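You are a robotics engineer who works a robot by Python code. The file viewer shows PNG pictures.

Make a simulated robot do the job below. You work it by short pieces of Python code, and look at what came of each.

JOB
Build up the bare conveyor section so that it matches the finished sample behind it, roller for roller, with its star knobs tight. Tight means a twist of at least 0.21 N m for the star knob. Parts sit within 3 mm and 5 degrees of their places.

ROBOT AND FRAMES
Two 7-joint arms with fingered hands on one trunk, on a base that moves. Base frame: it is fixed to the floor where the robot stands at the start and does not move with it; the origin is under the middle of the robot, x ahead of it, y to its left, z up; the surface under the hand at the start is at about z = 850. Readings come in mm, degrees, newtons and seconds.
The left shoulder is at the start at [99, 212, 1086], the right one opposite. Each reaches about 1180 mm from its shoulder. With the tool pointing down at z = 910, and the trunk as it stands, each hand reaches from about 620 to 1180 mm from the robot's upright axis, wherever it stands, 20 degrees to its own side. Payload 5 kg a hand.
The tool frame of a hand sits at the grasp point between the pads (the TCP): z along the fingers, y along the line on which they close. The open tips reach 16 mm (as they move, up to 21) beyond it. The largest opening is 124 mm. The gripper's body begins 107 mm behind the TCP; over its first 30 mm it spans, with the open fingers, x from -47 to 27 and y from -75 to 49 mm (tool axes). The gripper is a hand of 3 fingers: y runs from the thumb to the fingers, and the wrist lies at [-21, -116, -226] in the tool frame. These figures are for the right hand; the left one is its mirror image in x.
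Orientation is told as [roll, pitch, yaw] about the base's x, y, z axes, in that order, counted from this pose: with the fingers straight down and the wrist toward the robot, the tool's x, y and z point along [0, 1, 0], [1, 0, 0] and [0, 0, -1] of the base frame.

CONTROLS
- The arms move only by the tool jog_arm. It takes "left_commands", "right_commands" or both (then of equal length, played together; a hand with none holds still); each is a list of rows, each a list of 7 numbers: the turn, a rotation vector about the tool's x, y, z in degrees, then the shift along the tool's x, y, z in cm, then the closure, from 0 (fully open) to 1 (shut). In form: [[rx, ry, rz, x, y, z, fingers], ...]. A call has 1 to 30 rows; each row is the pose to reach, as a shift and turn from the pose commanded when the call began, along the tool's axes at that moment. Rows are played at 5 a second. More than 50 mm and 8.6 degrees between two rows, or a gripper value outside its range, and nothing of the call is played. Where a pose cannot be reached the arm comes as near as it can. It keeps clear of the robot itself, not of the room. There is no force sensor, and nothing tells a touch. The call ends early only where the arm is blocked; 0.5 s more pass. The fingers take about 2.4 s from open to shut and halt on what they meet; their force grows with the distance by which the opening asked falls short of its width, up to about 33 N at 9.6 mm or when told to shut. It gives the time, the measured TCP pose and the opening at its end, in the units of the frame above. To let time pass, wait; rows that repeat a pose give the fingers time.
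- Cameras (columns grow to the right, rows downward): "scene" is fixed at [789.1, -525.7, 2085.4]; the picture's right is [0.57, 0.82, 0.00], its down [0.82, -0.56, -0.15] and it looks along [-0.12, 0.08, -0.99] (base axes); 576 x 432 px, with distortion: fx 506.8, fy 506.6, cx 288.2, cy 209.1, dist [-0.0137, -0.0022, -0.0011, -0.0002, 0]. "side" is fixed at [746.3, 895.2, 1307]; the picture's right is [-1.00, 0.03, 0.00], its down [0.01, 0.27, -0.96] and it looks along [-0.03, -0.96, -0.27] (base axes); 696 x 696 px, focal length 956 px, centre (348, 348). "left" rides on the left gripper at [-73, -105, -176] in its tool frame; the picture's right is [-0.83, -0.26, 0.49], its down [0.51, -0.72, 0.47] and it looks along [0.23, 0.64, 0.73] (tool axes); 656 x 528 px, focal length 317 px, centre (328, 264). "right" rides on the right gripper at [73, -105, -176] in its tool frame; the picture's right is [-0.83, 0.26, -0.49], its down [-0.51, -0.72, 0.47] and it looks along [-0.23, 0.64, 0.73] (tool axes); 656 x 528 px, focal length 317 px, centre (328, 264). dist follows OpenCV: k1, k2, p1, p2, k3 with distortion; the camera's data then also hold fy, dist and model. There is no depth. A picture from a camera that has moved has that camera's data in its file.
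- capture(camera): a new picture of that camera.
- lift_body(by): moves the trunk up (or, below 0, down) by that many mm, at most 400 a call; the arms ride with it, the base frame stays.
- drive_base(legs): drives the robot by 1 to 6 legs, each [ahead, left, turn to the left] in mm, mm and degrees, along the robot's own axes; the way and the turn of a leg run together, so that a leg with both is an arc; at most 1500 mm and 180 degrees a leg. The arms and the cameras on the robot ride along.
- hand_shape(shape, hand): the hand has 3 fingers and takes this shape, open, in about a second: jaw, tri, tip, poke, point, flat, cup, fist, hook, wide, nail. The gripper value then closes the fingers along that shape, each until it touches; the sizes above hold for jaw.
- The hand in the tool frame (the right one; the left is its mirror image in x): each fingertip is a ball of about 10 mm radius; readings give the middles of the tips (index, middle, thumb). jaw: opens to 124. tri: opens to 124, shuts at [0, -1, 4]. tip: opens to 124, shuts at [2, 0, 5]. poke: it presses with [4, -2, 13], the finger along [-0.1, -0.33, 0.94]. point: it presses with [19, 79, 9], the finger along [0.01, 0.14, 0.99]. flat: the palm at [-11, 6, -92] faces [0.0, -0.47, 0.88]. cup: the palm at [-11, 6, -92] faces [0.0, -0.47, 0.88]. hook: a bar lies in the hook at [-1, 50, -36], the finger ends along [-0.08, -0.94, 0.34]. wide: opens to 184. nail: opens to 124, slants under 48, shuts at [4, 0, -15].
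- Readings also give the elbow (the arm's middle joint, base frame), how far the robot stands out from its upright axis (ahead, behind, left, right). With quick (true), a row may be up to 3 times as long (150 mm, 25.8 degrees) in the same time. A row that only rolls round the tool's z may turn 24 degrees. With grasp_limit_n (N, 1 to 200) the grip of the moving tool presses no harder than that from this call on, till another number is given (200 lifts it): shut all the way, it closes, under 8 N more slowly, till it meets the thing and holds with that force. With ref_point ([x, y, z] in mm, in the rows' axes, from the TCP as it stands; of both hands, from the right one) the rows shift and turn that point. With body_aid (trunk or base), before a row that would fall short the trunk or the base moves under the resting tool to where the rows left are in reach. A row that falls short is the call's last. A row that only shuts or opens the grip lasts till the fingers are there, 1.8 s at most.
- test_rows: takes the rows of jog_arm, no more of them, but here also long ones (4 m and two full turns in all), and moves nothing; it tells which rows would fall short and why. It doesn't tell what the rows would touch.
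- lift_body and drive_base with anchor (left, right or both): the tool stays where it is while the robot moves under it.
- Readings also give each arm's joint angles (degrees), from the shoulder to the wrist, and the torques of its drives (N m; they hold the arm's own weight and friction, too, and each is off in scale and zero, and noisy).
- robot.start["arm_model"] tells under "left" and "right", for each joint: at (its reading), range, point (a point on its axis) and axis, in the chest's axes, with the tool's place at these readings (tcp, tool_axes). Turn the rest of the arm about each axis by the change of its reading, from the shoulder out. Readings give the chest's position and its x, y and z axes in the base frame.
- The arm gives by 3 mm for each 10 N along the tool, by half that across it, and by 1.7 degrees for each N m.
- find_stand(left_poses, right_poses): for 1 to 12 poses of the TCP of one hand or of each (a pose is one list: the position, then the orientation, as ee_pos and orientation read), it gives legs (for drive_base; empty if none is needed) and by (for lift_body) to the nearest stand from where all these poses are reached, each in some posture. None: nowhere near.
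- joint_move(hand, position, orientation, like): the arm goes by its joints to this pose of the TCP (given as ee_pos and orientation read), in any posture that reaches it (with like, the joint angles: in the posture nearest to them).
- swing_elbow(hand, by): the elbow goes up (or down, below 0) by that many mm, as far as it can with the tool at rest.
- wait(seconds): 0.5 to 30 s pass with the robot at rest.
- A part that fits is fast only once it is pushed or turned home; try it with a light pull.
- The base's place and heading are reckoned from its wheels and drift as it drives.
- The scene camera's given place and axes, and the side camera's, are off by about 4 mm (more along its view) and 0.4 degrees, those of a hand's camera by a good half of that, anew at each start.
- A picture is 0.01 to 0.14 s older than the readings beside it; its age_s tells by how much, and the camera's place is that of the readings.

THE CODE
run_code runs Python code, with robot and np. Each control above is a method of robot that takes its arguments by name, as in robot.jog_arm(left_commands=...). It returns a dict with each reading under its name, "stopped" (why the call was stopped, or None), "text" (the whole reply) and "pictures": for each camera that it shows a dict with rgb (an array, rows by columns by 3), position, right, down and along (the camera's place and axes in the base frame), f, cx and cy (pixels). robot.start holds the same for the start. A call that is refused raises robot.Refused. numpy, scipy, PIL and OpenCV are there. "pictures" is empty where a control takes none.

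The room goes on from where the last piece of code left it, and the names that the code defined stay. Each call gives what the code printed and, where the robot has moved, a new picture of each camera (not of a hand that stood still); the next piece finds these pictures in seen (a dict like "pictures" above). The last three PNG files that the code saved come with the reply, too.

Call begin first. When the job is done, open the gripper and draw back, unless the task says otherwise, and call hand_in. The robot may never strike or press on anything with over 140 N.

Request:
begin()

```text
The code runs in /workdir/runs/start0.
clock: 0.0
left_ee_pos: [764.4, -21.6, 1200.8]
left_orientation: [0.1, 0.1, 0.0]
left_finger_gap: 123.7
left_shape: jaw
left_fingertips: [[-8.9, 70.9, 3.8], [15.8, 71.3, 4.6], [-0.7, -71.8, 1.9]]
left_joint angles: [130.9, 17.8, -52.1, 93.9, 57.9, -115.2, 58.3]
left_joint torques: [49.02, -1.09, 14.38, -1.37, -0.9, 0.52, -0.19]
left_elbow: [560.6, 331.6, 1145.3]
right_ee_pos: [441.4, -478.6, 1164.9]
right_orientation: [0.0, 0.1, 0.0]
right_finger_gap: 123.5
right_shape: jaw
right_fingertips: [[9.2, 70.9, 3.1], [-16.4, 71.9, 4.9], [-0.2, -72.0, 1.8]]
right_joint angles: [27.4, 82.5, 64.5, 127.1, -82.9, 107.8, -148.1]
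right_joint torques: [10.47, 35.09, 11.46, -4.32, -0.24, -1.69, 0.13]
right_elbow: [110.4, -688.7, 1056.8]
trunk travel left (down, up): [-275.0, 288.0]
robot x, y, heading: [0.5, -2.0, 0.0]
stands out: [860.0, 297.0, 421.0, 772.0]
chest position: [82.2, 0.1, 1097.4]
chest axes: [[0.8074, 0.0, -0.59], [0.0, 1.0, 0.0], [0.59, 0.0, 0.8074]]
at 0 s; pictures: scene, right, left, side
```

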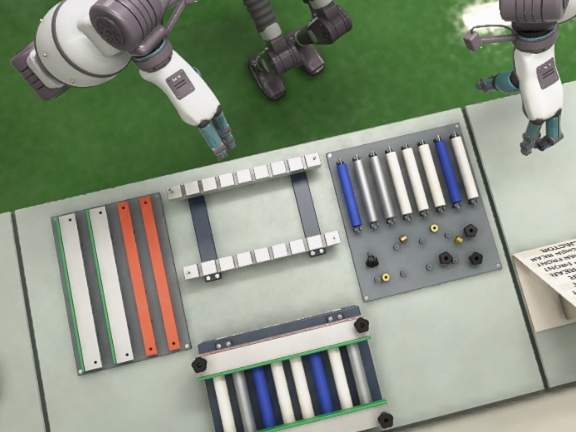

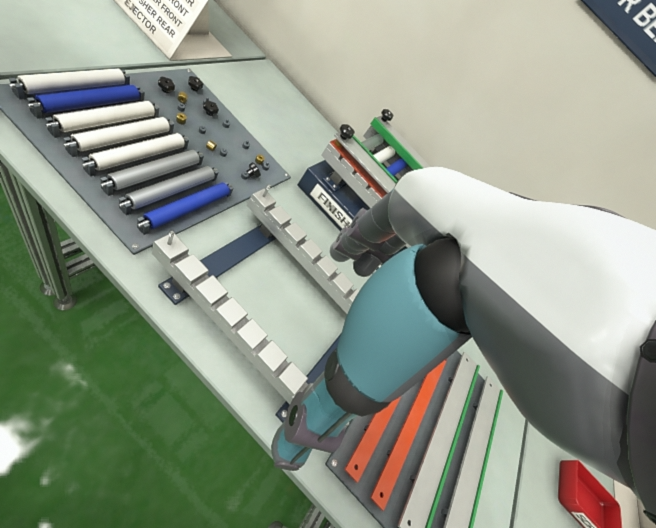

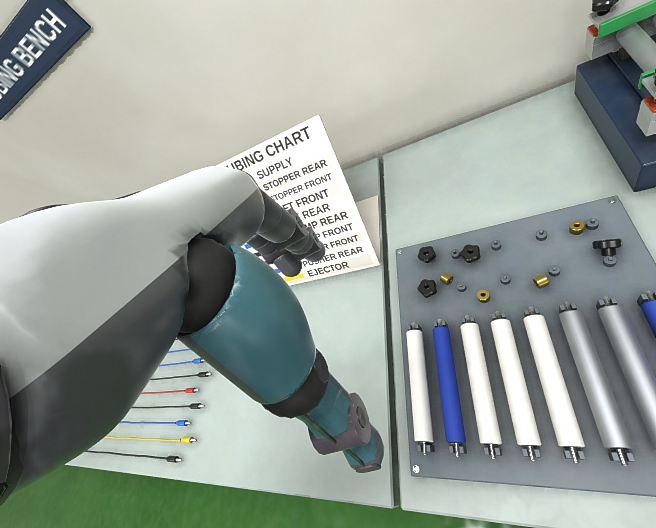

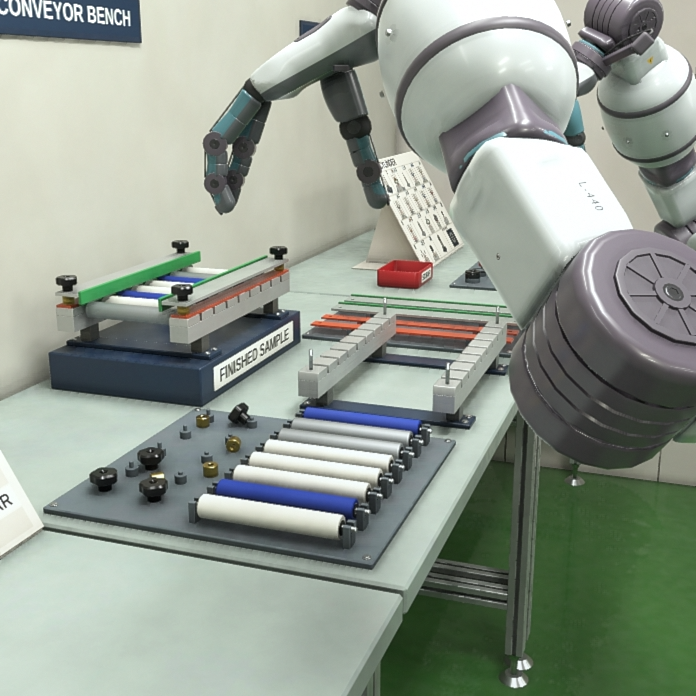

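```python
from PIL import Image
import cv2, json
s=robot.start
print([k for k in s.keys()])
for k,v in s['pictures'].items():
    print(k,{a:(b if a!='rgb' else b.shape) for a,b in v.items()})
print(s['arm_model'])
def save(name,img,crop=None,scale=1):
    if crop is not None:
        x0,y0,x1,y1=crop
        img=img[y0:y1,x0:x1]
    im=cv2.resize(np.ascontiguousarray(img),None,fx=scale,fy=scale,interpolation=cv2.INTER_CUBIC)
    Image.fromarray(im).save(name)
P=s['pictures']
save('a.png',P['scene']['rgb'],(40,110,530,432),3)
save('b.png',P['side']['rgb'],(30,220,530,580),3)
```

```text
['stopped', 'text', 'clock', 'left_ee_pos', 'left_orientation', 'left_finger_gap', 'left_shape', 'left_fingertips', 'left_joint angles', 'left_joint torques', 'left_elbow', 'right_ee_pos', 'right_orientation', 'right_finger_gap', 'right_shape', 'right_fingertips', 'right_joint angles', 'right_joint torques', 'right_elbow', 'trunk travel left (down, up)', 'robot x, y, heading', 'stands out', 'chest position', 'chest axes', 'pictures', 'arm_model']
scene {'position': array([ 789.1, -525.7, 2085.4]), 'right': array([0.566 , 0.8244, 0.    ]), 'down': array([ 0.8152, -0.5597, -0.1491]), 'along': array([-0.1229,  0.0844, -0.9888]), 'f': 506.8, 'cx': 288.2, 'cy': 209.1, 'fy': 506.6, 'dist': array([-0.0137, -0.0022, -0.0011, -0.0002,  0.    ]), 'model': 'radial', 'age_s': 0.04, 'rgb': (432, 576, 3)}
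right {'position': array([ 335.3, -404.5, 1341.4]), 'right': array([ 0.263 , -0.8299,  0.4922]), 'down': array([-0.7212, -0.5079, -0.4711]), 'along': array([ 0.6409, -0.2311, -0.732 ]), 'f': 317.2, 'cx': 328.0, 'cy': 264.0, 'age_s': 0.037, 'rgb': (528, 656, 3)}
left {'position': array([ 658.8,  -94. , 1377.8]), 'right': array([-0.2616, -0.8308, -0.4914]), 'down': array([-0.7219,  0.5064, -0.4719]), 'along': array([ 0.6408,  0.2312, -0.7321]), 'f': 317.2, 'cx': 328.0, 'cy': 264.0, 'age_s': 0.045, 'rgb': (528, 656, 3)}
side {'position': array([ 746.3,  895.2, 1307. ]), 'right': array([-0.9997,  0.0261,  0.    ]), 'down': array([ 0.007 ,  0.2691, -0.9631]), 'along': array([-0.0252, -0.9628, -0.2692]), 'f': 956.1, 'cx': 348.0, 'cy': 348.0, 'age_s': 0.025, 'rgb': (696, 696, 3)}
{'left': {'at': [130.88, 17.75, -52.07, 93.94, 57.93, -115.17, 58.35], 'range': [[-66.0, 170.0], [-23.0, 147.0], [-147.0, 147.0], [2.0, 144.0], [-164.0, 164.0], [-115.0, 115.0], [-172.0, 172.0]], 'point': [[20.0, 127.9, 0.0], [20.0, 211.7, 0.0], [123.3, 255.5, 89.4], [356.6, 330.6, 320.5], [343.8, 230.8, 426.0], [262.9, -0.5, 599.6], [315.5, -0.5, 583.6]], 'axis': [[0.0, -1.0, 0.0], [-0.6544, 0.0, 0.7561], [-0.7201, -0.3049, -0.6233], [0.6579, -0.5854, -0.4738], [0.2693, 0.7704, -0.5779], [-0.2466, -0.5249, -0.8147], [-0.9571, -0.0001, 0.2897]], 'slides': [False, False, False, False, False, False, False], 'tcp': [489.4, -21.9, 485.8], 'tool_axes': [[-0.0001, 1.0, -0.0001], [0.8074, 0.0001, 0.59], [0.59, 0.0, -0.8074]]}, 'right': {'at': [27.37, 82.46, 64.52, 127.12, -82.89, 107.85, -148.07], 'range': [[-66.0, 170.0], [-23.0, 147.0], [-147.0, 147.0], [2.0, 144.0], [-164.0, 164.0], [-115.0, 115.0], [-172.0, 172.0]], 'point': [[20.0, -128.0, 0.0], [20.0, -211.7, 0.0], [28.6, -354.0, -16.7], [47.8, -690.3,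 -20.1], [40.4, -650.0, 119.8], [22.5, -498.7, 378.6], [75.1, -498.7, 362.7]], 'axis': [[0.0, -1.0, 0.0], [-0.8881, 0.0, -0.4597], [0.0603, -0.9914, -0.1165], [-0.9977, -0.0564, -0.0362], [-0.0598, 0.5038, 0.8618], [-0.1537, 0.8484, -0.5066], [0.9572, 0.0005, -0.2895]], 'slides': [False, False, False, False, False, False, False], 'tcp': [249.0, -477.3, 264.9], 'tool_axes': [[-0.0007, 1.0, -0.0004], [0.8073, 0.0008, 0.5902], [0.5902, 0.0001, -0.8073]]}}
at 0 s; pictures: a.png, b.png
```

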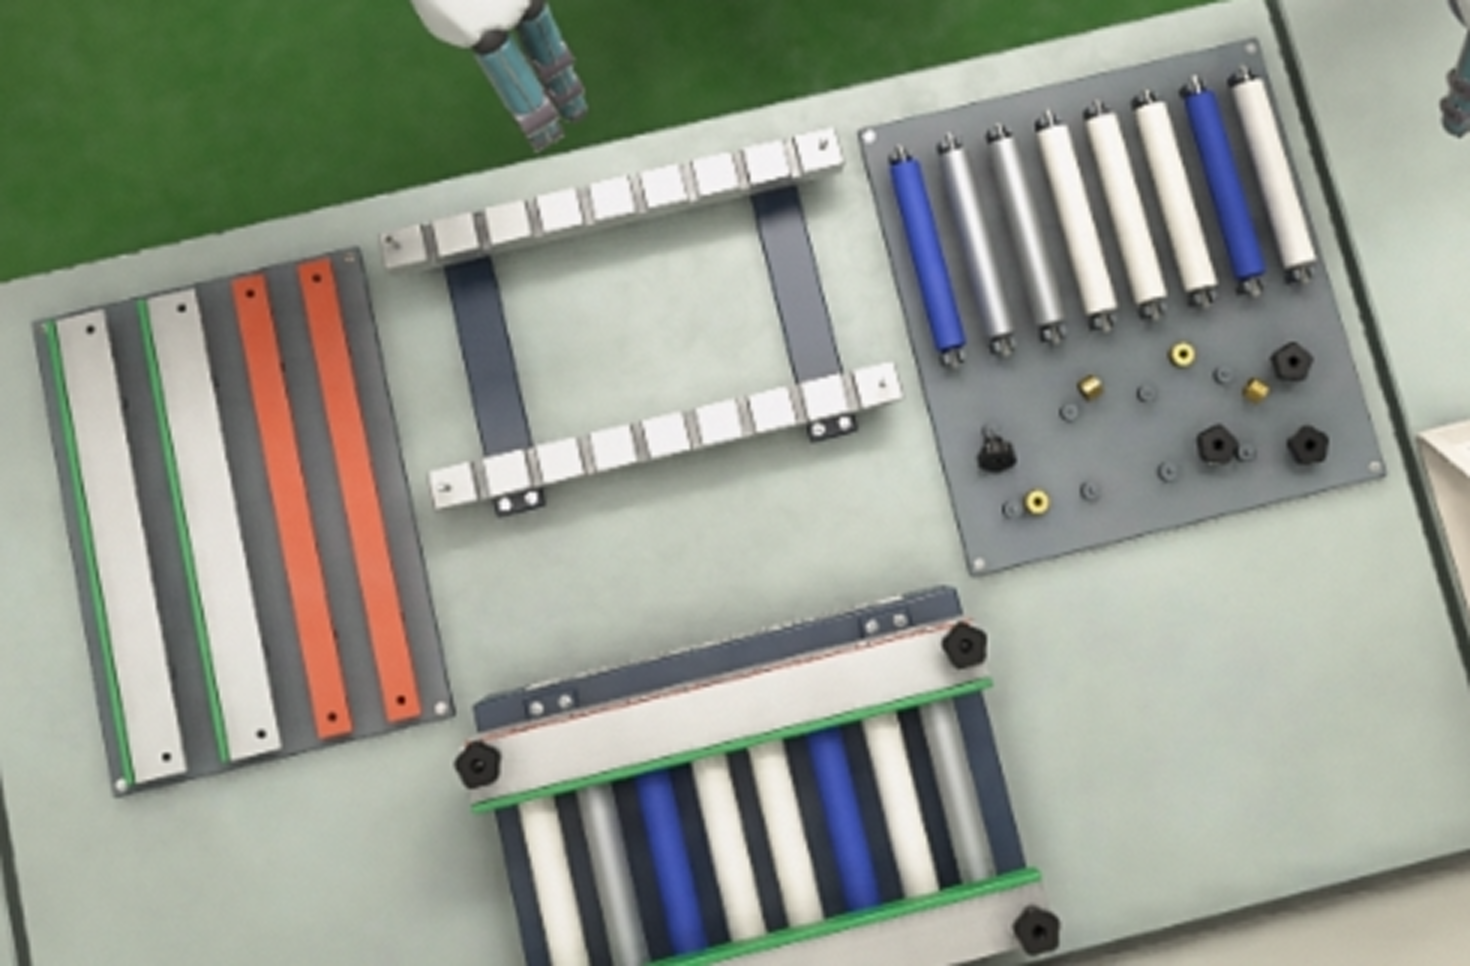

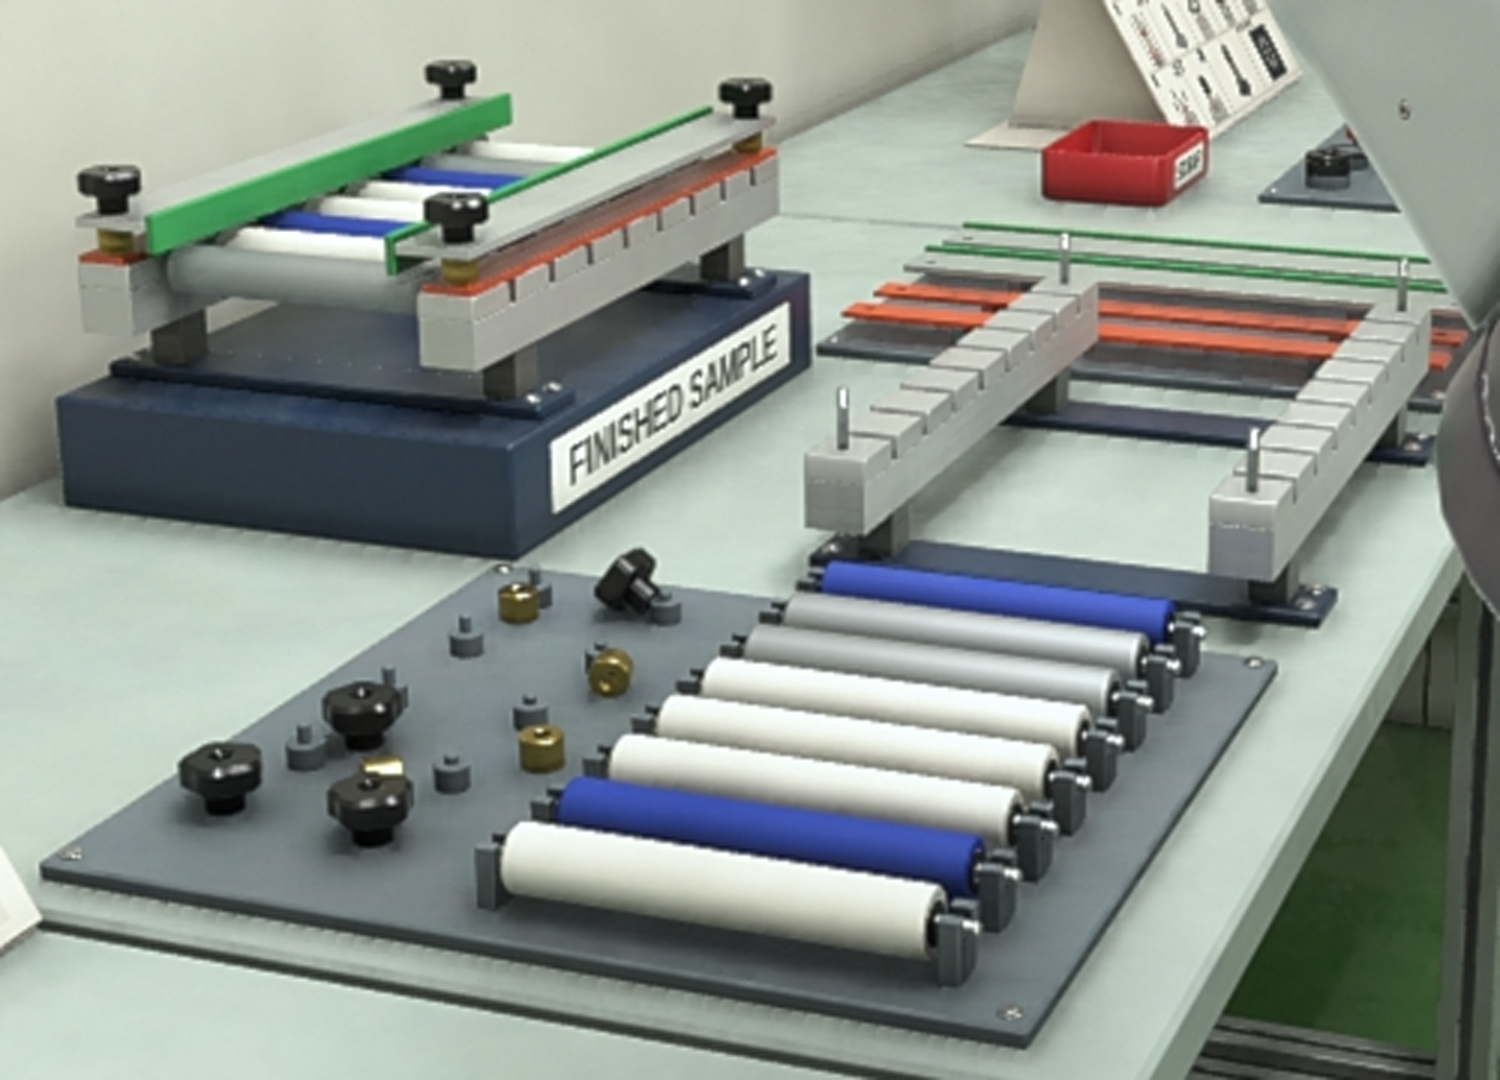

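```python
from scipy.spatial.transform import Rotation as Rot
np.set_printoptions(precision=1,suppress=True,linewidth=150)
def ray(c,u,v):
    fy=c.get('fy',c['f'])
    if 'dist' in c:
        K=np.array([[c['f'],0,c['cx']],[0,fy,c['cy']],[0,0,1]])
        p=cv2.undistortPoints(np.array([[[u,v]]],float),K,np.array(c['dist'],float))[0,0]
        x,y=p
    else:
        x=(u-c['cx'])/c['f']; y=(v-c['cy'])/fy
    d=np.array(c['along'])+x*np.array(c['right'])+y*np.array(c['down'])
    return np.array(c['position'],float),d/np.linalg.norm(d)
def onz(c,u,v,z):
    o,d=ray(c,u,v); return o+d*(z-o[2])/d[2]
def proj(c,p):
    p=np.asarray(p,float); q=p-np.array(c['position'])
    z=q@np.array(c['along']); x=q@np.array(c['right'])/z; y=q@np.array(c['down'])/z
    fy=c.get('fy',c['f'])
    if 'dist' in c:
        k1,k2,p1,p2,k3=c['dist']; r2=x*x+y*y; f=1+k1*r2+k2*r2**2+k3*r2**3
        x,y=x*f+2*p1*x*y+p2*(r2+2*x*x), y*f+p1*(r2+2*y*y)+2*p2*x*y
    return np.stack([c['cx']+c['f']*x,c['cy']+fy*y],-1)
def tri(obs):
    A=np.zeros((3,3));b=np.zeros(3)
    for c,u,v in obs:
        o,d=ray(c,u,v); M=np.eye(3)-np.outer(d,d); A+=M;b+=M@o
    p=np.linalg.solve(A,b)
    return p,[np.round(proj(c,p)-[u,v],1) for c,u,v in obs]
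sc=lambda u,v:(P['scene'],40+(u+.5)/3-.5,110+(v+.5)/3-.5)
sd=lambda u,v:(P['side'],30+(u+.5)/3-.5,220+(v+.5)/3-.5)
print('stud NL base',tri([sc(821,149),sd(1253,490)]))
print('stud FL base',tri([sc(881,385),sd(843,447)]))
print('stud NR base',tri([sc(397,246),sd(1402,310)]))
print('stud FR base',tri([sc(449,488),sd(1064,283)]))
print('plate screw',tri([sc(1251,47),sd(1010,1013)]))
print('plate screw',tri([sc(868,136),sd(1254,662)]))
print('plate screw',tri([sc(978,565),sd(502,569)]))
print('plate screw',tri([sc(1375,467),sd(72,853)]))
print('sample knob',tri([sc(965,645),sd(456,197)]))
print('sample knob',tri([sc(477,765),sd(745,82)]))
print('sample knob',tri([sc(1037,930),sd(109,169)]))
save('a.png',P['right']['rgb'],(0,30,440,400),3.3)
save('b.png',P['left']['rgb'],(380,170,656,500),4)
```

```text
stud NL base (array([ 581.5, -310.4,  921. ]), [array([0.3, 0.5]), array([ 1.1, -0.2])])
stud FL base (array([ 761.9, -378.7,  921.4]), [array([0.8, 1.1]), array([ 2.2, -0.1])])
stud NR base (array([ 459.1, -626.9,  922.8]), [array([0.4, 0.7]), array([ 1.1, -0.2])])
stud FR base (array([ 639.9, -694.9,  922.7]), [array([0.6, 1. ]), array([ 1.6, -0.2])])
plate screw (array([703.5,  49.2, 857.6]), [array([0.6, 0.9]), array([ 2.8, -0.2])])
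plate screw (array([ 584.5, -260.6,  859.2]), [array([0.5, 0.9]), array([ 2. , -0.3])])
plate screw (array([ 922.4, -389.7,  858.9]), [array([1.1, 1.3]), array([2.9, 0.2])])
plate screw (array([1040.9,  -79.9,  857.8]), [array([1.3, 1.1]), array([3.6, 0.5])])
sample knob (array([ 943.9, -446.8, 1025.7]), [array([1.5, 1.6]), array([3.1, 0.4])])
sample knob (array([ 821.5, -764.8, 1027.1]), [array([1.1, 1.6]), array([2.2, 0. ])])
sample knob (array([1123.9, -515.1, 1025.6]), [array([2.1, 2.1]), array([3.8, 0.9])])
at 0 s; pictures: a.png, b.png
```

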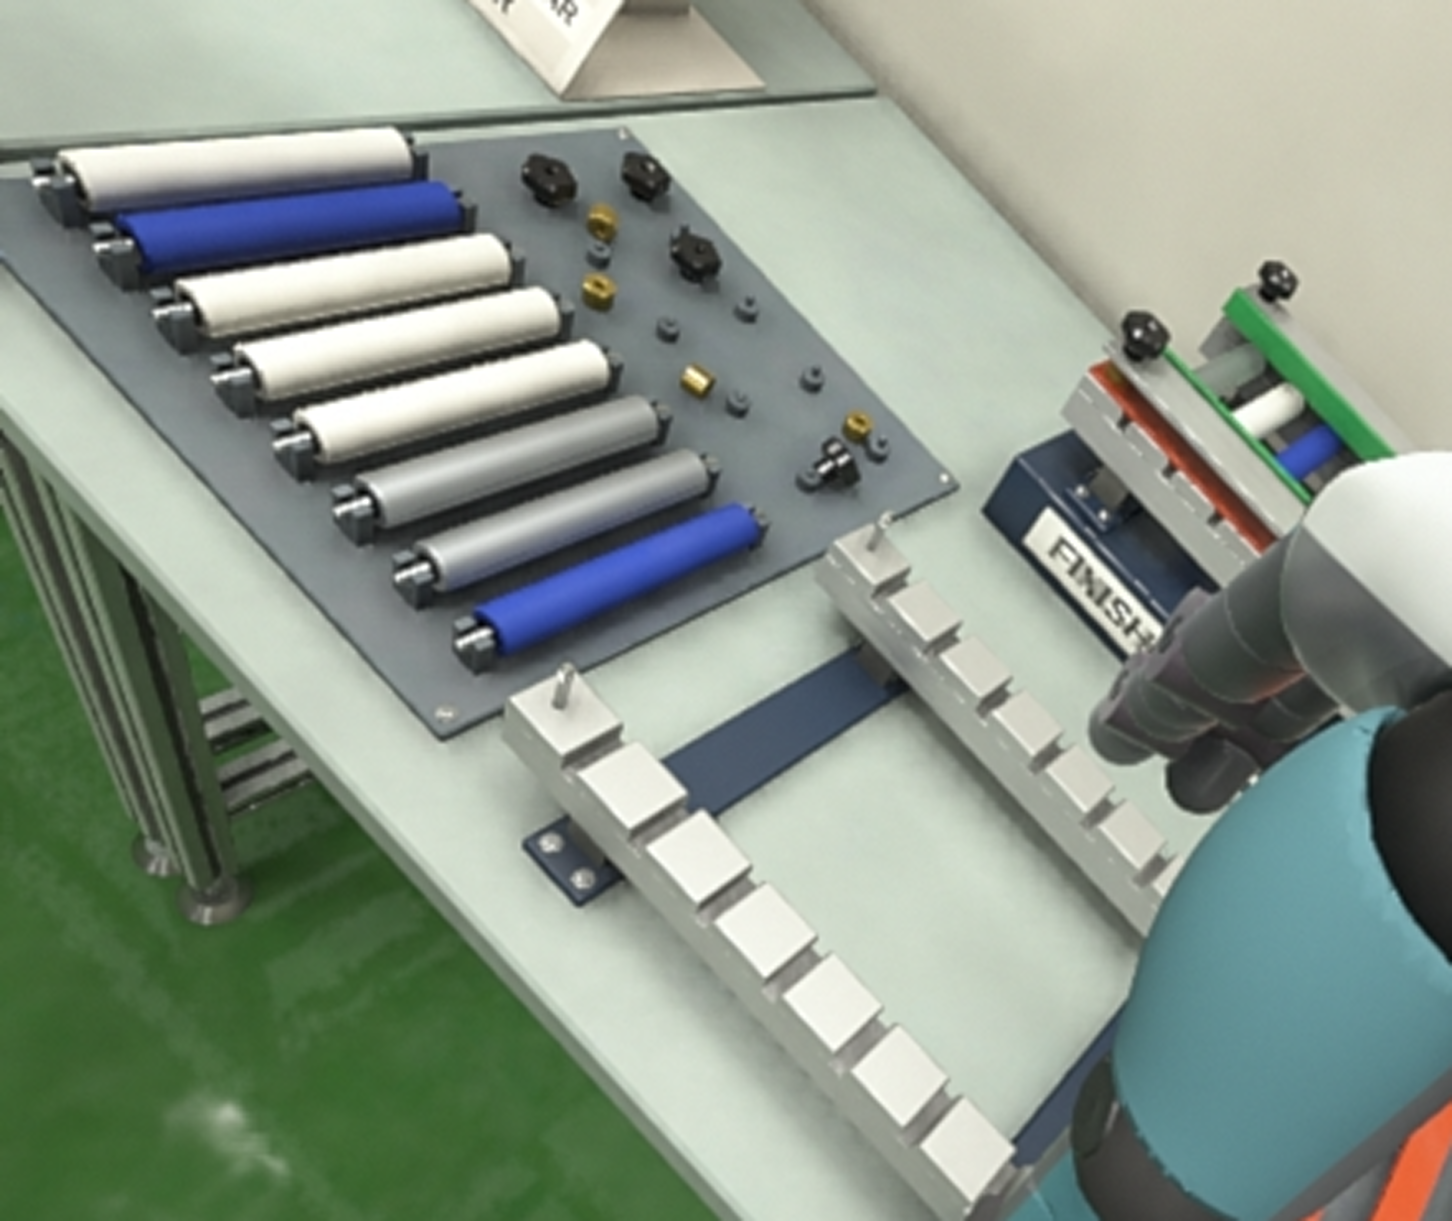

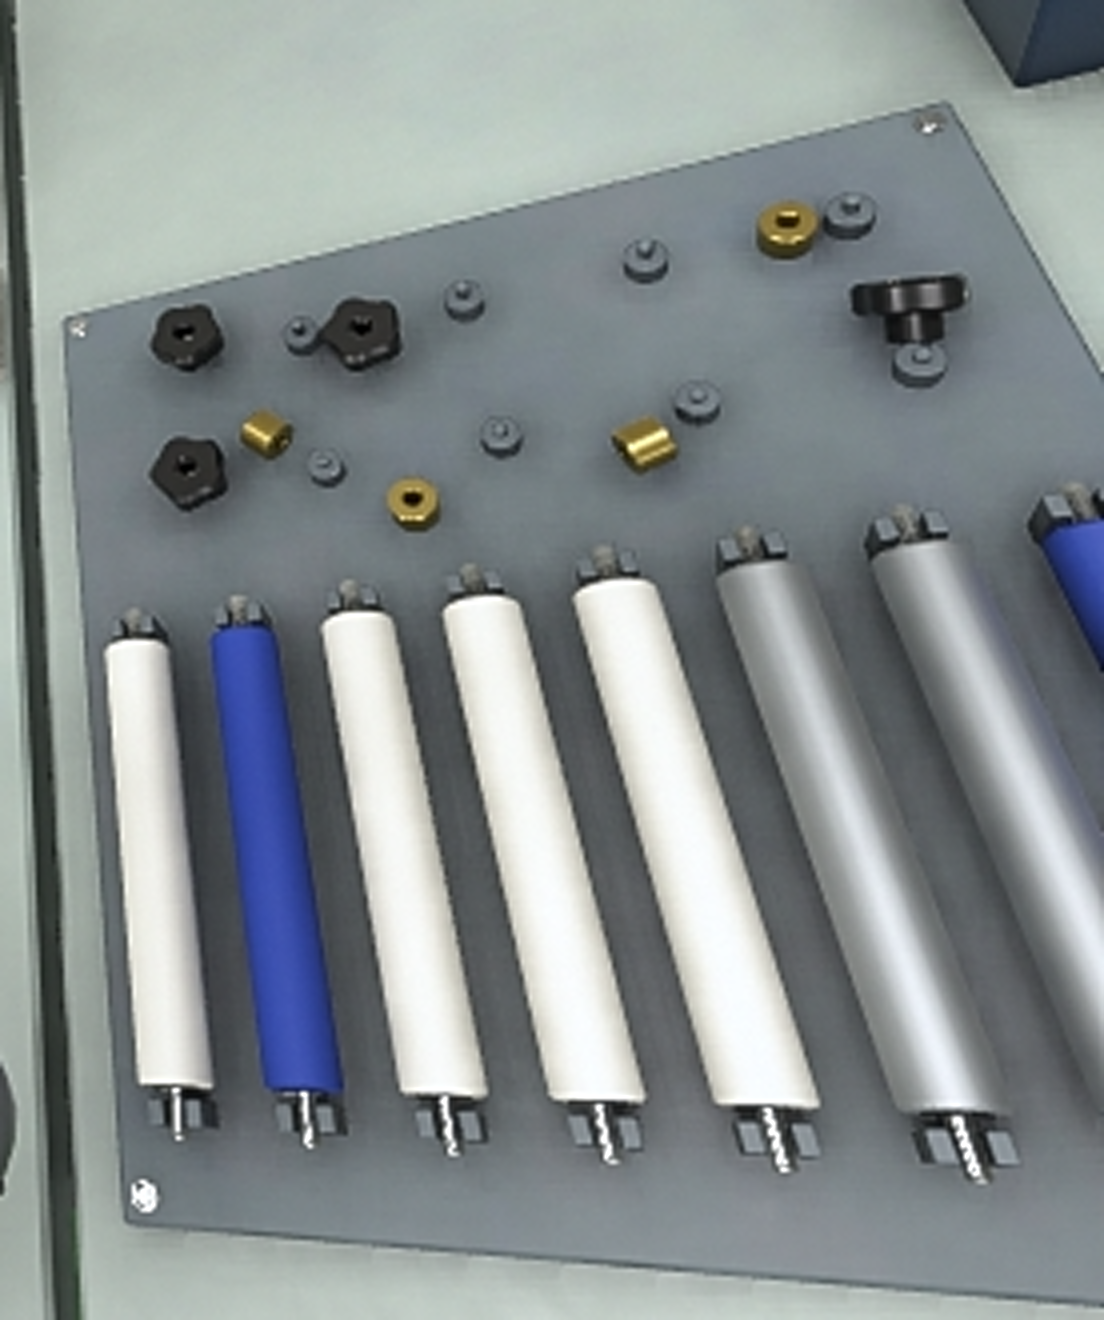

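```python
import time
TH=-21.0; O=np.array([610.6,-502.7,0.])
def Rz(a): return Rot.from_euler('z',a,degrees=True).as_matrix()
def toT(p): return (np.asarray(p,float)-O)@Rz(TH)
def toB(p): return O+np.asarray(p,float)@Rz(TH).T
def S(u,v,z): 
    c,a,b=sc(u,v); return toT(onz(c,a,b,z))
for n,(u,v,z) in dict(r0a=(903,160,880),r0b=(950,349,880),r7a=(1245,82,880),r7b=(1297,264,880),
   o1a=(317,278,868),o1b=(401,700,868),o2a=(250,294,868),o2b=(332,717,868),g1a=(182,308,872),g1b=(261,733,872),g2a=(90,329,872),g2b=(166,757,872),
   sp1=(1037,501,869),sp2=(1090,387,865),sp3=(1183,354,869),sp4=(1255,390,865),k1=(996,455,872),k2=(1217,444,880),k3=(1293,361,880),k4=(1308,444,880),
   edge1=(0,283,850),edge2=(1200,12,850),sl1=(425,243,921),sl8=(795,157,921),samp=(477,700,905),samp2=(953,587,905)).items():
    print(n,S(u,v,z))
print('robot',toT([0,0,0]))
```

```text
r0a [-82.6 235.8 880. ]
r0b [ 76. 234. 880.]
r7a [-80.8 525.3 880. ]
r7b [ 74.7 523.6 880. ]
o1a [-100.8 -249.4  868. ]
o1b [ 242.3 -250.1  868. ]
o2a [-100.6 -304.9  868. ]
o2b [ 242.6 -305.2  868. ]
g1a [-101.2 -359.5  872. ]
g1b [ 241.5 -360.1  872. ]
g2a [-101.6 -435.   872. ]
g2b [ 242.4 -435.4  872. ]
sp1 [208.9 272.3 869. ]
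sp2 [130.9 338.3 865. ]
sp3 [122.9 417.4 869. ]
sp4 [164.5 467.2 865. ]
k1 [166.1 249.4 872. ]
k2 [198.7 420.6 880. ]
k3 [149.4 498.1 880. ]
k4 [215.7 490.9 880. ]
edge1 [-161.8 -509.8  850. ]
edge2 [-155.   517.4  850. ]
sl1 [ -96.4 -149.4  921. ]
sl8 [-96.  147.3 921. ]
samp [ 253.6 -185.2  905. ]
samp2 [255.9 186.1 905. ]
robot [-750.2  250.5    0. ]
at 0 s; pictures: none, as the robot has not moved
```

```python
tgt=toB([-780,50,0]); print(tgt)
r=robot.lift_body(by=150); print(r['text'])
r=robot.drive_base(legs=[[float(tgt[0]),float(tgt[1]),0],[0,0,-21]]); print(r['text'])
```

```text
[ -99.7 -176.5    0. ]
clock: 2.4
left_ee_pos: [764.9, -22.1, 1350.7]
left_orientation: [0.1, 0.2, 0.0]
left_finger_gap: 123.7
left_shape: jaw
left_fingertips: [[-8.9, 70.9, 3.8], [15.8, 71.3, 4.6], [-0.7, -71.8, 1.9]]
left_joint angles: [121.5, 15.6, -49.8, 89.5, 54.1, -115.0, 54.1]
left_joint torques: [52.16, 0.06, 14.48, -1.75, -0.65, 0.55, -0.31]
left_elbow: [538.9, 314.6, 1285.8]
right_ee_pos: [440.3, -477.3, 1314.1]
right_orientation: [0.1, 0.2, 0.1]
right_finger_gap: 123.5
right_shape: jaw
right_fingertips: [[9.2, 70.9, 3.1], [-16.4, 71.9, 4.9], [-0.2, -72.0, 1.8]]
right_joint angles: [40.1, 83.2, 42.0, 124.8, -85.1, 107.7, -148.2]
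right_joint torques: [14.13, 35.42, 13.25, -4.02, -0.18, -1.69, 0.1]
right_elbow: [103.9, -692.3, 1206.2]
trunk travel left (down, up): [-425.0, 138.0]
robot x, y, heading: [0.6, -2.0, 0.0]
stands out: [861.0, 261.0, 405.0, 773.0]
chest position: [56.2, -0.7, 1239.8]
chest axes: [[0.8842, 0.0001, -0.4672], [-0.0001, 1.0, 0.0001], [0.4672, 0.0, 0.8842]]
clock: 6.2
left_ee_pos: [605.7, -467.9, 1352.8]
left_orientation: [0.1, 0.0, -20.8]
left_finger_gap: 123.7
left_shape: jaw
left_fingertips: [[-8.9, 70.9, 3.8], [15.8, 71.3, 4.6], [-0.7, -71.8, 1.9]]
left_joint angles: [121.5, 15.6, -49.8, 89.5, 54.1, -115.0, 54.1]
left_joint torques: [51.88, 0.3, 14.17, -1.13, -0.84, 0.55, -0.04]
left_elbow: [514.1, -73.5, 1285.0]
right_ee_pos: [141.0, -780.2, 1313.5]
right_orientation: [0.1, 0.0, -20.8]
right_finger_gap: 123.5
right_shape: jaw
right_fingertips: [[9.2, 70.9, 3.1], [-16.4, 71.9, 4.9], [-0.2, -72.0, 1.8]]
right_joint angles: [40.2, 83.2, 42.1, 124.8, -85.1, 107.7, -148.2]
right_joint torques: [13.34, 34.72, 12.39, -4.85, -0.25, -1.58, 0.18]
right_elbow: [-241.9, -860.8, 1203.5]
trunk travel left (down, up): [-426.0, 138.0]
robot x, y, heading: [-100.3, -175.3, -20.6]
stands out: [860.0, 262.0, 404.0, 773.0]
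chest position: [-48.4, -197.7, 1240.1]
chest axes: [[0.8272, -0.3133, -0.4665], [0.3545, 0.9351, 0.0006], [0.436, -0.1659, 0.8845]]
at 6 s; pictures: scene, right, left, side
```

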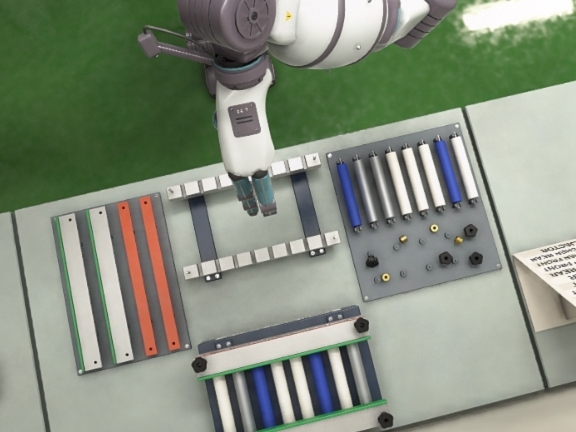

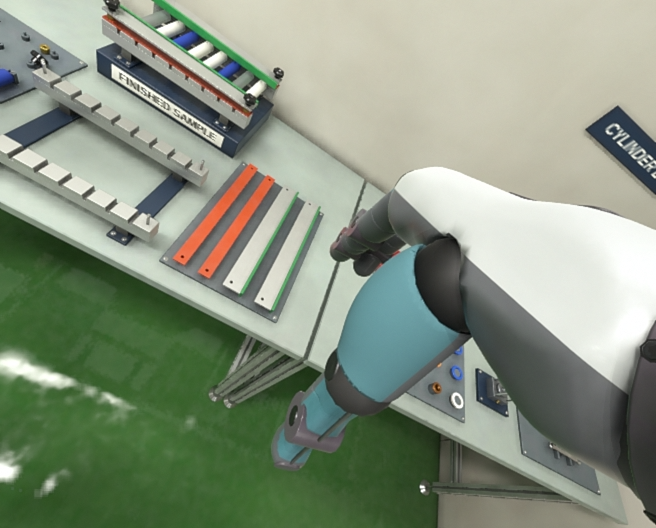

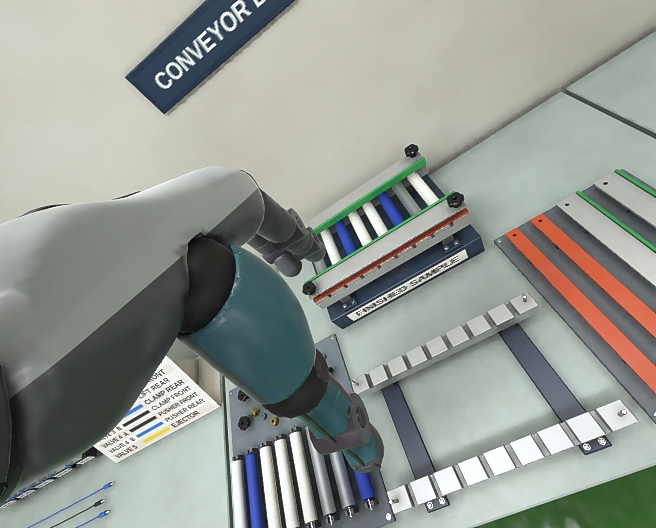

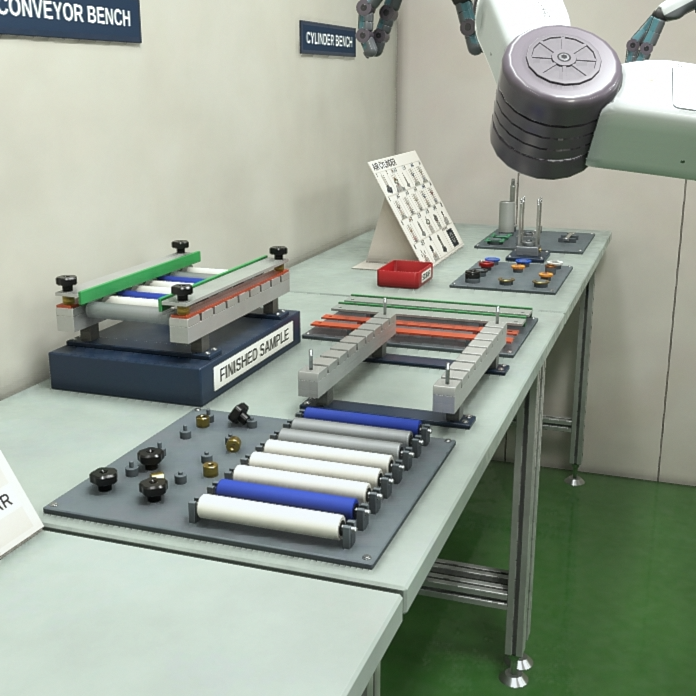

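```python
from scipy.optimize import least_squares
R0=np.array([[0,1,0],[1,0,0],[0,0,-1.]]).T
def ori2R(o): return Rot.from_euler('xyz',o,degrees=True).as_matrix()@R0
def R2ori(R): return Rot.from_matrix(R@R0.T).as_euler('xyz',degrees=True)
def RT(yaw,pitch=0,roll=0): # tool orientation in bench frame
    return ori2R([roll,pitch,yaw])
last=r
AM=robot.start['arm_model']
def fk(h,q,chest=None,full=False):
    m=AM[h]; R=np.eye(3); t=np.zeros(3); pts=[]
    for i in range(7):
        a=np.array(m['axis'][i]); a/=np.linalg.norm(a); p=np.array(m['point'][i])
        pts.append(R@p+t)
        Ri=Rot.from_rotvec(a*np.radians(q[i]-m['at'][i])).as_matrix()
        t=t+R@(p-Ri@p); R=R@Ri
    pos=R@np.array(m['tcp'])+t; Rt=R@np.array(m['tool_axes']).T
    cp,cR=chest if chest is not None else (np.array(last['chest position']),np.array(last['chest axes']).T)
    pos=cp+cR@pos; Rt=cR@Rt
    if full: return toT(pos),Rz(TH).T@Rt,[toT(cp+cR@p) for p in pts]
    return toT(pos),Rz(TH).T@Rt
def meas(h,r=None):
    r=r or last
    return toT(r[h+'_ee_pos']),Rz(TH).T@ori2R(r[h+'_orientation'])
for h in ('left','right'):
    print(fk(h,last[h+'_joint angles'])[0],meas(h)[0])
def ik(h,p,R,q0,chest=None):
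    rg=np.array(AM[h]['range']); q0=np.clip(q0,rg[:,0]+3.1,rg[:,1]-3.1)
    def f(q):
        a,b=fk(h,q,chest); return np.r_[a-p,300*Rot.from_matrix(b@R.T).as_rotvec(),0.01*(q-q0)]
    s=least_squares(f,q0,bounds=(rg[:,0]+3,rg[:,1]-3),max_nfev=40)
    return s.x,np.linalg.norm(s.fun[:6])
t0=time.time()
for h in ('left','right'):
  for nm,p in dict(NL=(-96,170,950),FL=(96,170,950),NR=(-96,-170,950),FR=(96,-170,950),roll=(0,480,880),knob=(210,490,875),strip=(70,-430,870),mid=(0,0,920)).items():
    if h=='right' and nm in('roll','knob'): continue
    out={}
    for sg in (1,-1):
        q=np.array(last[h+'_joint angles'])
        for yaw in range(0,181*sg,15*sg):
            q,e=ik(h,np.array(p,float),RT(yaw),q)
            if e>3: break
            out[yaw]=q
    print(h,nm,(min(out),max(out)) if out else None, out.get(0))
print(time.time()-t0)
```

```text
[ -15.2   30.  1350.9] [ -17.    30.7 1352.8]
[-338.7 -427.4 1314.6] [-339.  -427.4 1313.5]
left NL (-180, 105) [ 85.7  44.8 -59.5 122.9  40.  -91.9  63.6]
left FL (-150, 150) [ 89.5  31.3 -54.6  91.6  38.4 -82.9  45.5]
left NR (-180, 90) [  95.3    5.7  -73.1  100.3   31.6 -102.4   77.8]
left FR (-105, 60) [102.2   0.  -72.3  68.2  35.8 -82.7  62.9]
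left roll (-180, 150) [ 74.8  63.8 -49.1  99.2  54.1 -61.4  32.3]
left knob (-45, 90) [ 89.8  37.3 -45.9  54.7  52.5 -60.1   7.4]
left strip None None
left mid (-180, 120) [ 91.5  22.3 -67.1 100.5  33.2 -90.7  65. ]
right NL None None
right FL None None
right NR (-180, 30) [  68.7   48.9  -37.1  123.8 -140.3   92.  -131.4]
right FR (-165, 30) [  80.1   33.9  -38.2   92.4 -144.1   84.8 -147.2]
right strip (-165, 0) [  65.8   47.2  -22.2   83.8 -133.5   70.6 -169. ]
right mid (-180, 45) [  83.7   30.4  -56.4  105.8 -147.8   90.8 -123.9]
37.848586082458496
at 6 s; pictures: none, as the robot has not moved
```

```python
def upd(r):
    global last
    last=r
    if r.get('stopped'): print('STOPPED:',r['stopped'])
    return r
def jm(h,p,R,like=None):
    kw=dict(hand=h,position=[float(x) for x in toB(p)],orientation=[float(x) for x in R2ori(Rz(TH)@R)])
    if like is not None: kw['like']=[float(x) for x in like]
    return upd(robot.joint_move(**kw))
def st(h):
    p,R=meas(h); o=R2ori(R)
    print(h,'p',np.round(p,1),'rpy',np.round(o,1),'gap',last[h+'_finger_gap'],'q',np.round(last[h+'_joint angles']))
r=jm('right',[-250,-380,1250],RT(0),like=[85,50,-50,115,40,-95,50]); print(r['text']); st('right')
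```

```text
clock: 14.8
left_ee_pos: [606.5, -468.5, 1351.3]
left_orientation: [0.1, 0.1, -20.8]
left_finger_gap: 123.7
left_shape: jaw
left_fingertips: [[-8.9, 70.9, 3.8], [16.6, 72.1, 5.4], [-0.7, -71.8, 1.9]]
left_joint angles: [121.6, 15.5, -49.6, 89.5, 54.0, -115.2, 53.9]
left_joint torques: [51.78, -0.58, 13.72, -2.1, -0.71, 0.63, -0.21]
left_elbow: [515.6, -76.4, 1283.9]
right_ee_pos: [241.3, -768.5, 1250.1]
right_orientation: [0.0, 0.1, -20.9]
right_finger_gap: 123.6
right_shape: jaw
right_fingertips: [[9.2, 70.9, 3.1], [-16.4, 71.9, 4.9], [-0.2, -72.0, 1.8]]
right_joint angles: [55.1, 99.2, 3.2, 125.9, 93.5, -79.4, 36.7]
right_joint torques: [13.96, 30.32, 17.85, -6.41, -0.23, 1.78, 0.05]
right_elbow: [-276.4, -840.9, 1318.4]
trunk travel left (down, up): [-426.0, 138.0]
robot x, y, heading: [-100.1, -175.3, -20.6]
stands out: [861.0, 262.0, 404.0, 772.0]
chest position: [-47.9, -196.8, 1239.2]
chest axes: [[0.8263, -0.3131, -0.4682], [0.3545, 0.9351, 0.0001], [0.4377, -0.1661, 0.8836]]
right p [-249.5 -380.5 1250.1] rpy [0.  0.1 0.1] gap 123.6 q [ 55.  99.   3. 126.  94. -79.  37.]
at 15 s; pictures: scene, right, side
```

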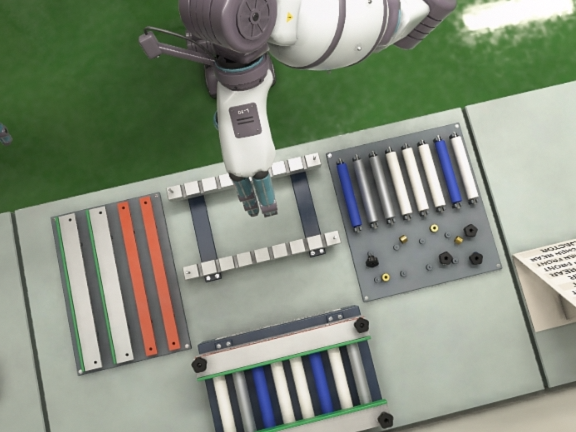

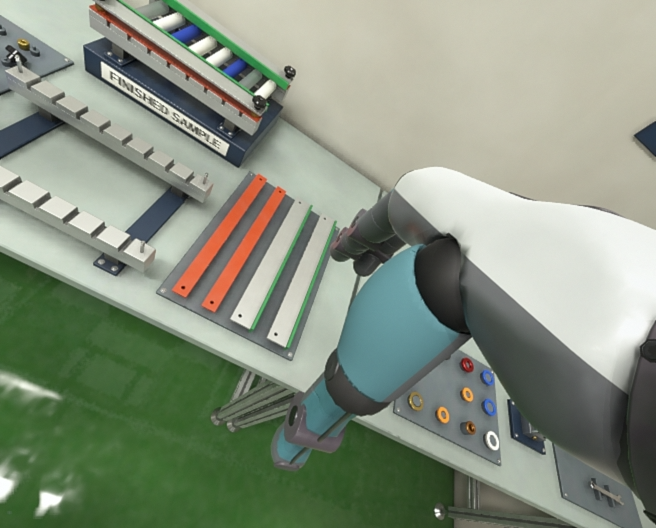

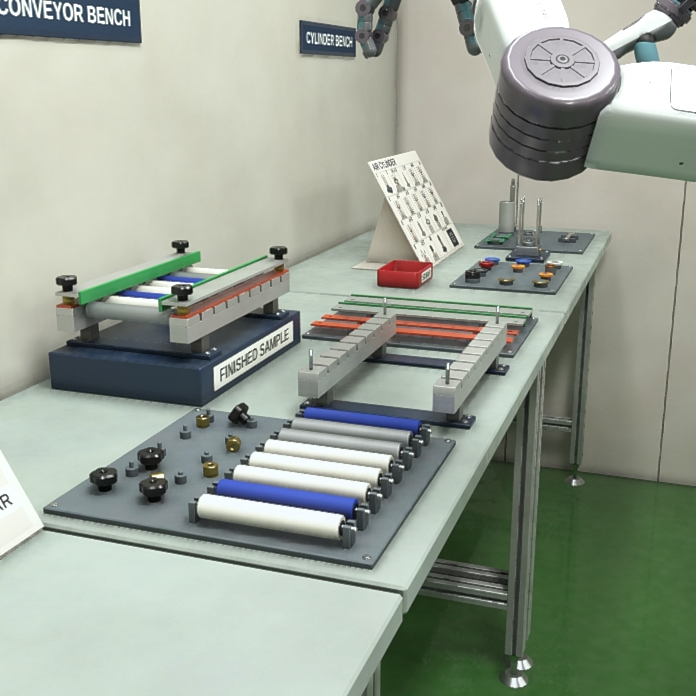

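```python
G={'left':0.0,'right':0.0}
def mkrows(p0,Ra,p,R,g0,g1,step,astep,ease=True):
    d=Ra.T@(np.asarray(p,float)-p0); rv=Rot.from_matrix(Ra.T@R).as_rotvec(degrees=True)
    n=max(1,int(np.ceil(max(np.linalg.norm(d)/step,np.linalg.norm(rv)/astep))))
    return [list(rv*(i/n))+list(d*(i/n)/10)+[g1] for i in range(1,n+1)]
def jog(h,rows,**kw):
    rows=[[float(x) for x in r] for r in rows]
    G[h]=rows[-1][6]
    return upd(robot.jog_arm(**{h+'_commands':rows},**kw))
def move(h,p,R=None,g=None,step=35,astep=7,fix=0,hold=0,**kw):
    g=G[h] if g is None else g
    for it in range(6):
        p0,Ra=meas(h); Rr=Ra if R is None else R
        rows=mkrows(p0,Ra,p,Rr,G[h],g,step,astep)
        more=len(rows)>28
        rows=rows[:28]; rows+= [rows[-1]]*hold if not more else []
        r=jog(h,rows,**kw)
        if r.get('stopped'): return r
        if not more: break
    for i in range(fix):
        p0,Ra=meas(h); Rr=Ra if R is None else R
        if np.linalg.norm(p0-p)<0.35 and np.linalg.norm(Rot.from_matrix(Ra.T@Rr).as_rotvec(degrees=True))<0.15: break
        r=jog(h,mkrows(p0,Ra,p,Rr,g,g,step,astep),**kw)
    return r
def camT(c):
    d=dict(c); d['position']=toT(c['position'])
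    for k in('right','down','along'): d[k]=Rz(TH).T@np.array(c[k])
    return d
shots=[]
def snap(cam,name=None,scale=2):
    r=robot.capture(camera=cam); c=camT(r['pictures'][cam]); c['cam']=cam
    if cam in('left','right'): c['pose']=meas(cam,r if cam+'_ee_pos' in r else last)
    shots.append(c)
    if name: save(name,c['rgb'],None,scale)
    return len(shots)-1
r=move('left',[-60,120,1100],RT(0)); st('left'); print(r['text']); print(r['pictures'].keys())
i=snap('left','a.png'); print(i,{k:v for k,v in shots[i].items() if k!='rgb'})
```

```text
left p [ -59.6  119.7 1100. ] rpy [0.1 0.  0.2] gap 123.7 q [112.  40. -71. 115.  57. -94.  69.]
clock: 17.1
left_ee_pos: [597.9, -369.6, 1100.0]
left_orientation: [0.1, 0.0, -20.8]
left_finger_gap: 123.7
left_shape: jaw
left_fingertips: [[-8.9, 70.9, 3.8], [16.6, 72.1, 5.4], [-0.7, -71.8, 1.9]]
left_joint angles: [112.5, 39.8, -71.4, 115.2, 57.2, -93.6, 69.0]
left_joint torques: [45.58, 0.44, 19.87, -3.84, -0.81, 0.34, -0.14]
left_elbow: [504.5, 119.7, 1207.7]
right_ee_pos: [240.8, -768.6, 1250.4]
right_orientation: [0.0, 0.0, -20.9]
right_finger_gap: 123.6
right_shape: jaw
right_fingertips: [[9.2, 70.9, 3.1], [-16.4, 71.9, 4.9], [-0.2, -72.0, 1.8]]
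right_joint angles: [55.1, 99.1, 3.2, 125.9, 93.4, -79.5, 36.7]
right_joint torques: [14.82, 30.16, 17.25, -5.39, -0.27, 1.63, 0.18]
right_elbow: [-276.4, -840.9, 1318.4]
left joints allow a turn about the tool's z of: [220.0, -130.0]
trunk travel left (down, up): [-426.0, 138.0]
robot x, y, heading: [-100.2, -175.3, -20.6]
stands out: [817.0, 262.0, 577.0, 772.0]
chest position: [-49.0, -197.2, 1240.9]
chest axes: [[0.8269, -0.3133, -0.4669], [0.3545, 0.9351, 0.0004], [0.4365, -0.1659, 0.8843]]
dict_keys([])
0 {'position': array([-163.8,   47. , 1277.9]), 'right': array([-0.3, -0.8, -0.5]), 'down': array([-0.7,  0.5, -0.5]), 'along': array([ 0.6,  0.2, -0.7]), 'f': 317.2, 'cx': 328.0, 'cy': 264.0, 'age_s': 0.02, 'cam': 'left', 'pose': (array([ -59.6,  119.7, 1100. ]), array([[-0.,  1., -0.],
       [ 1.,  0.,  0.],
       [ 0., -0., -1.]]))}
at 17 s; pictures: scene, left, side, a.png
```

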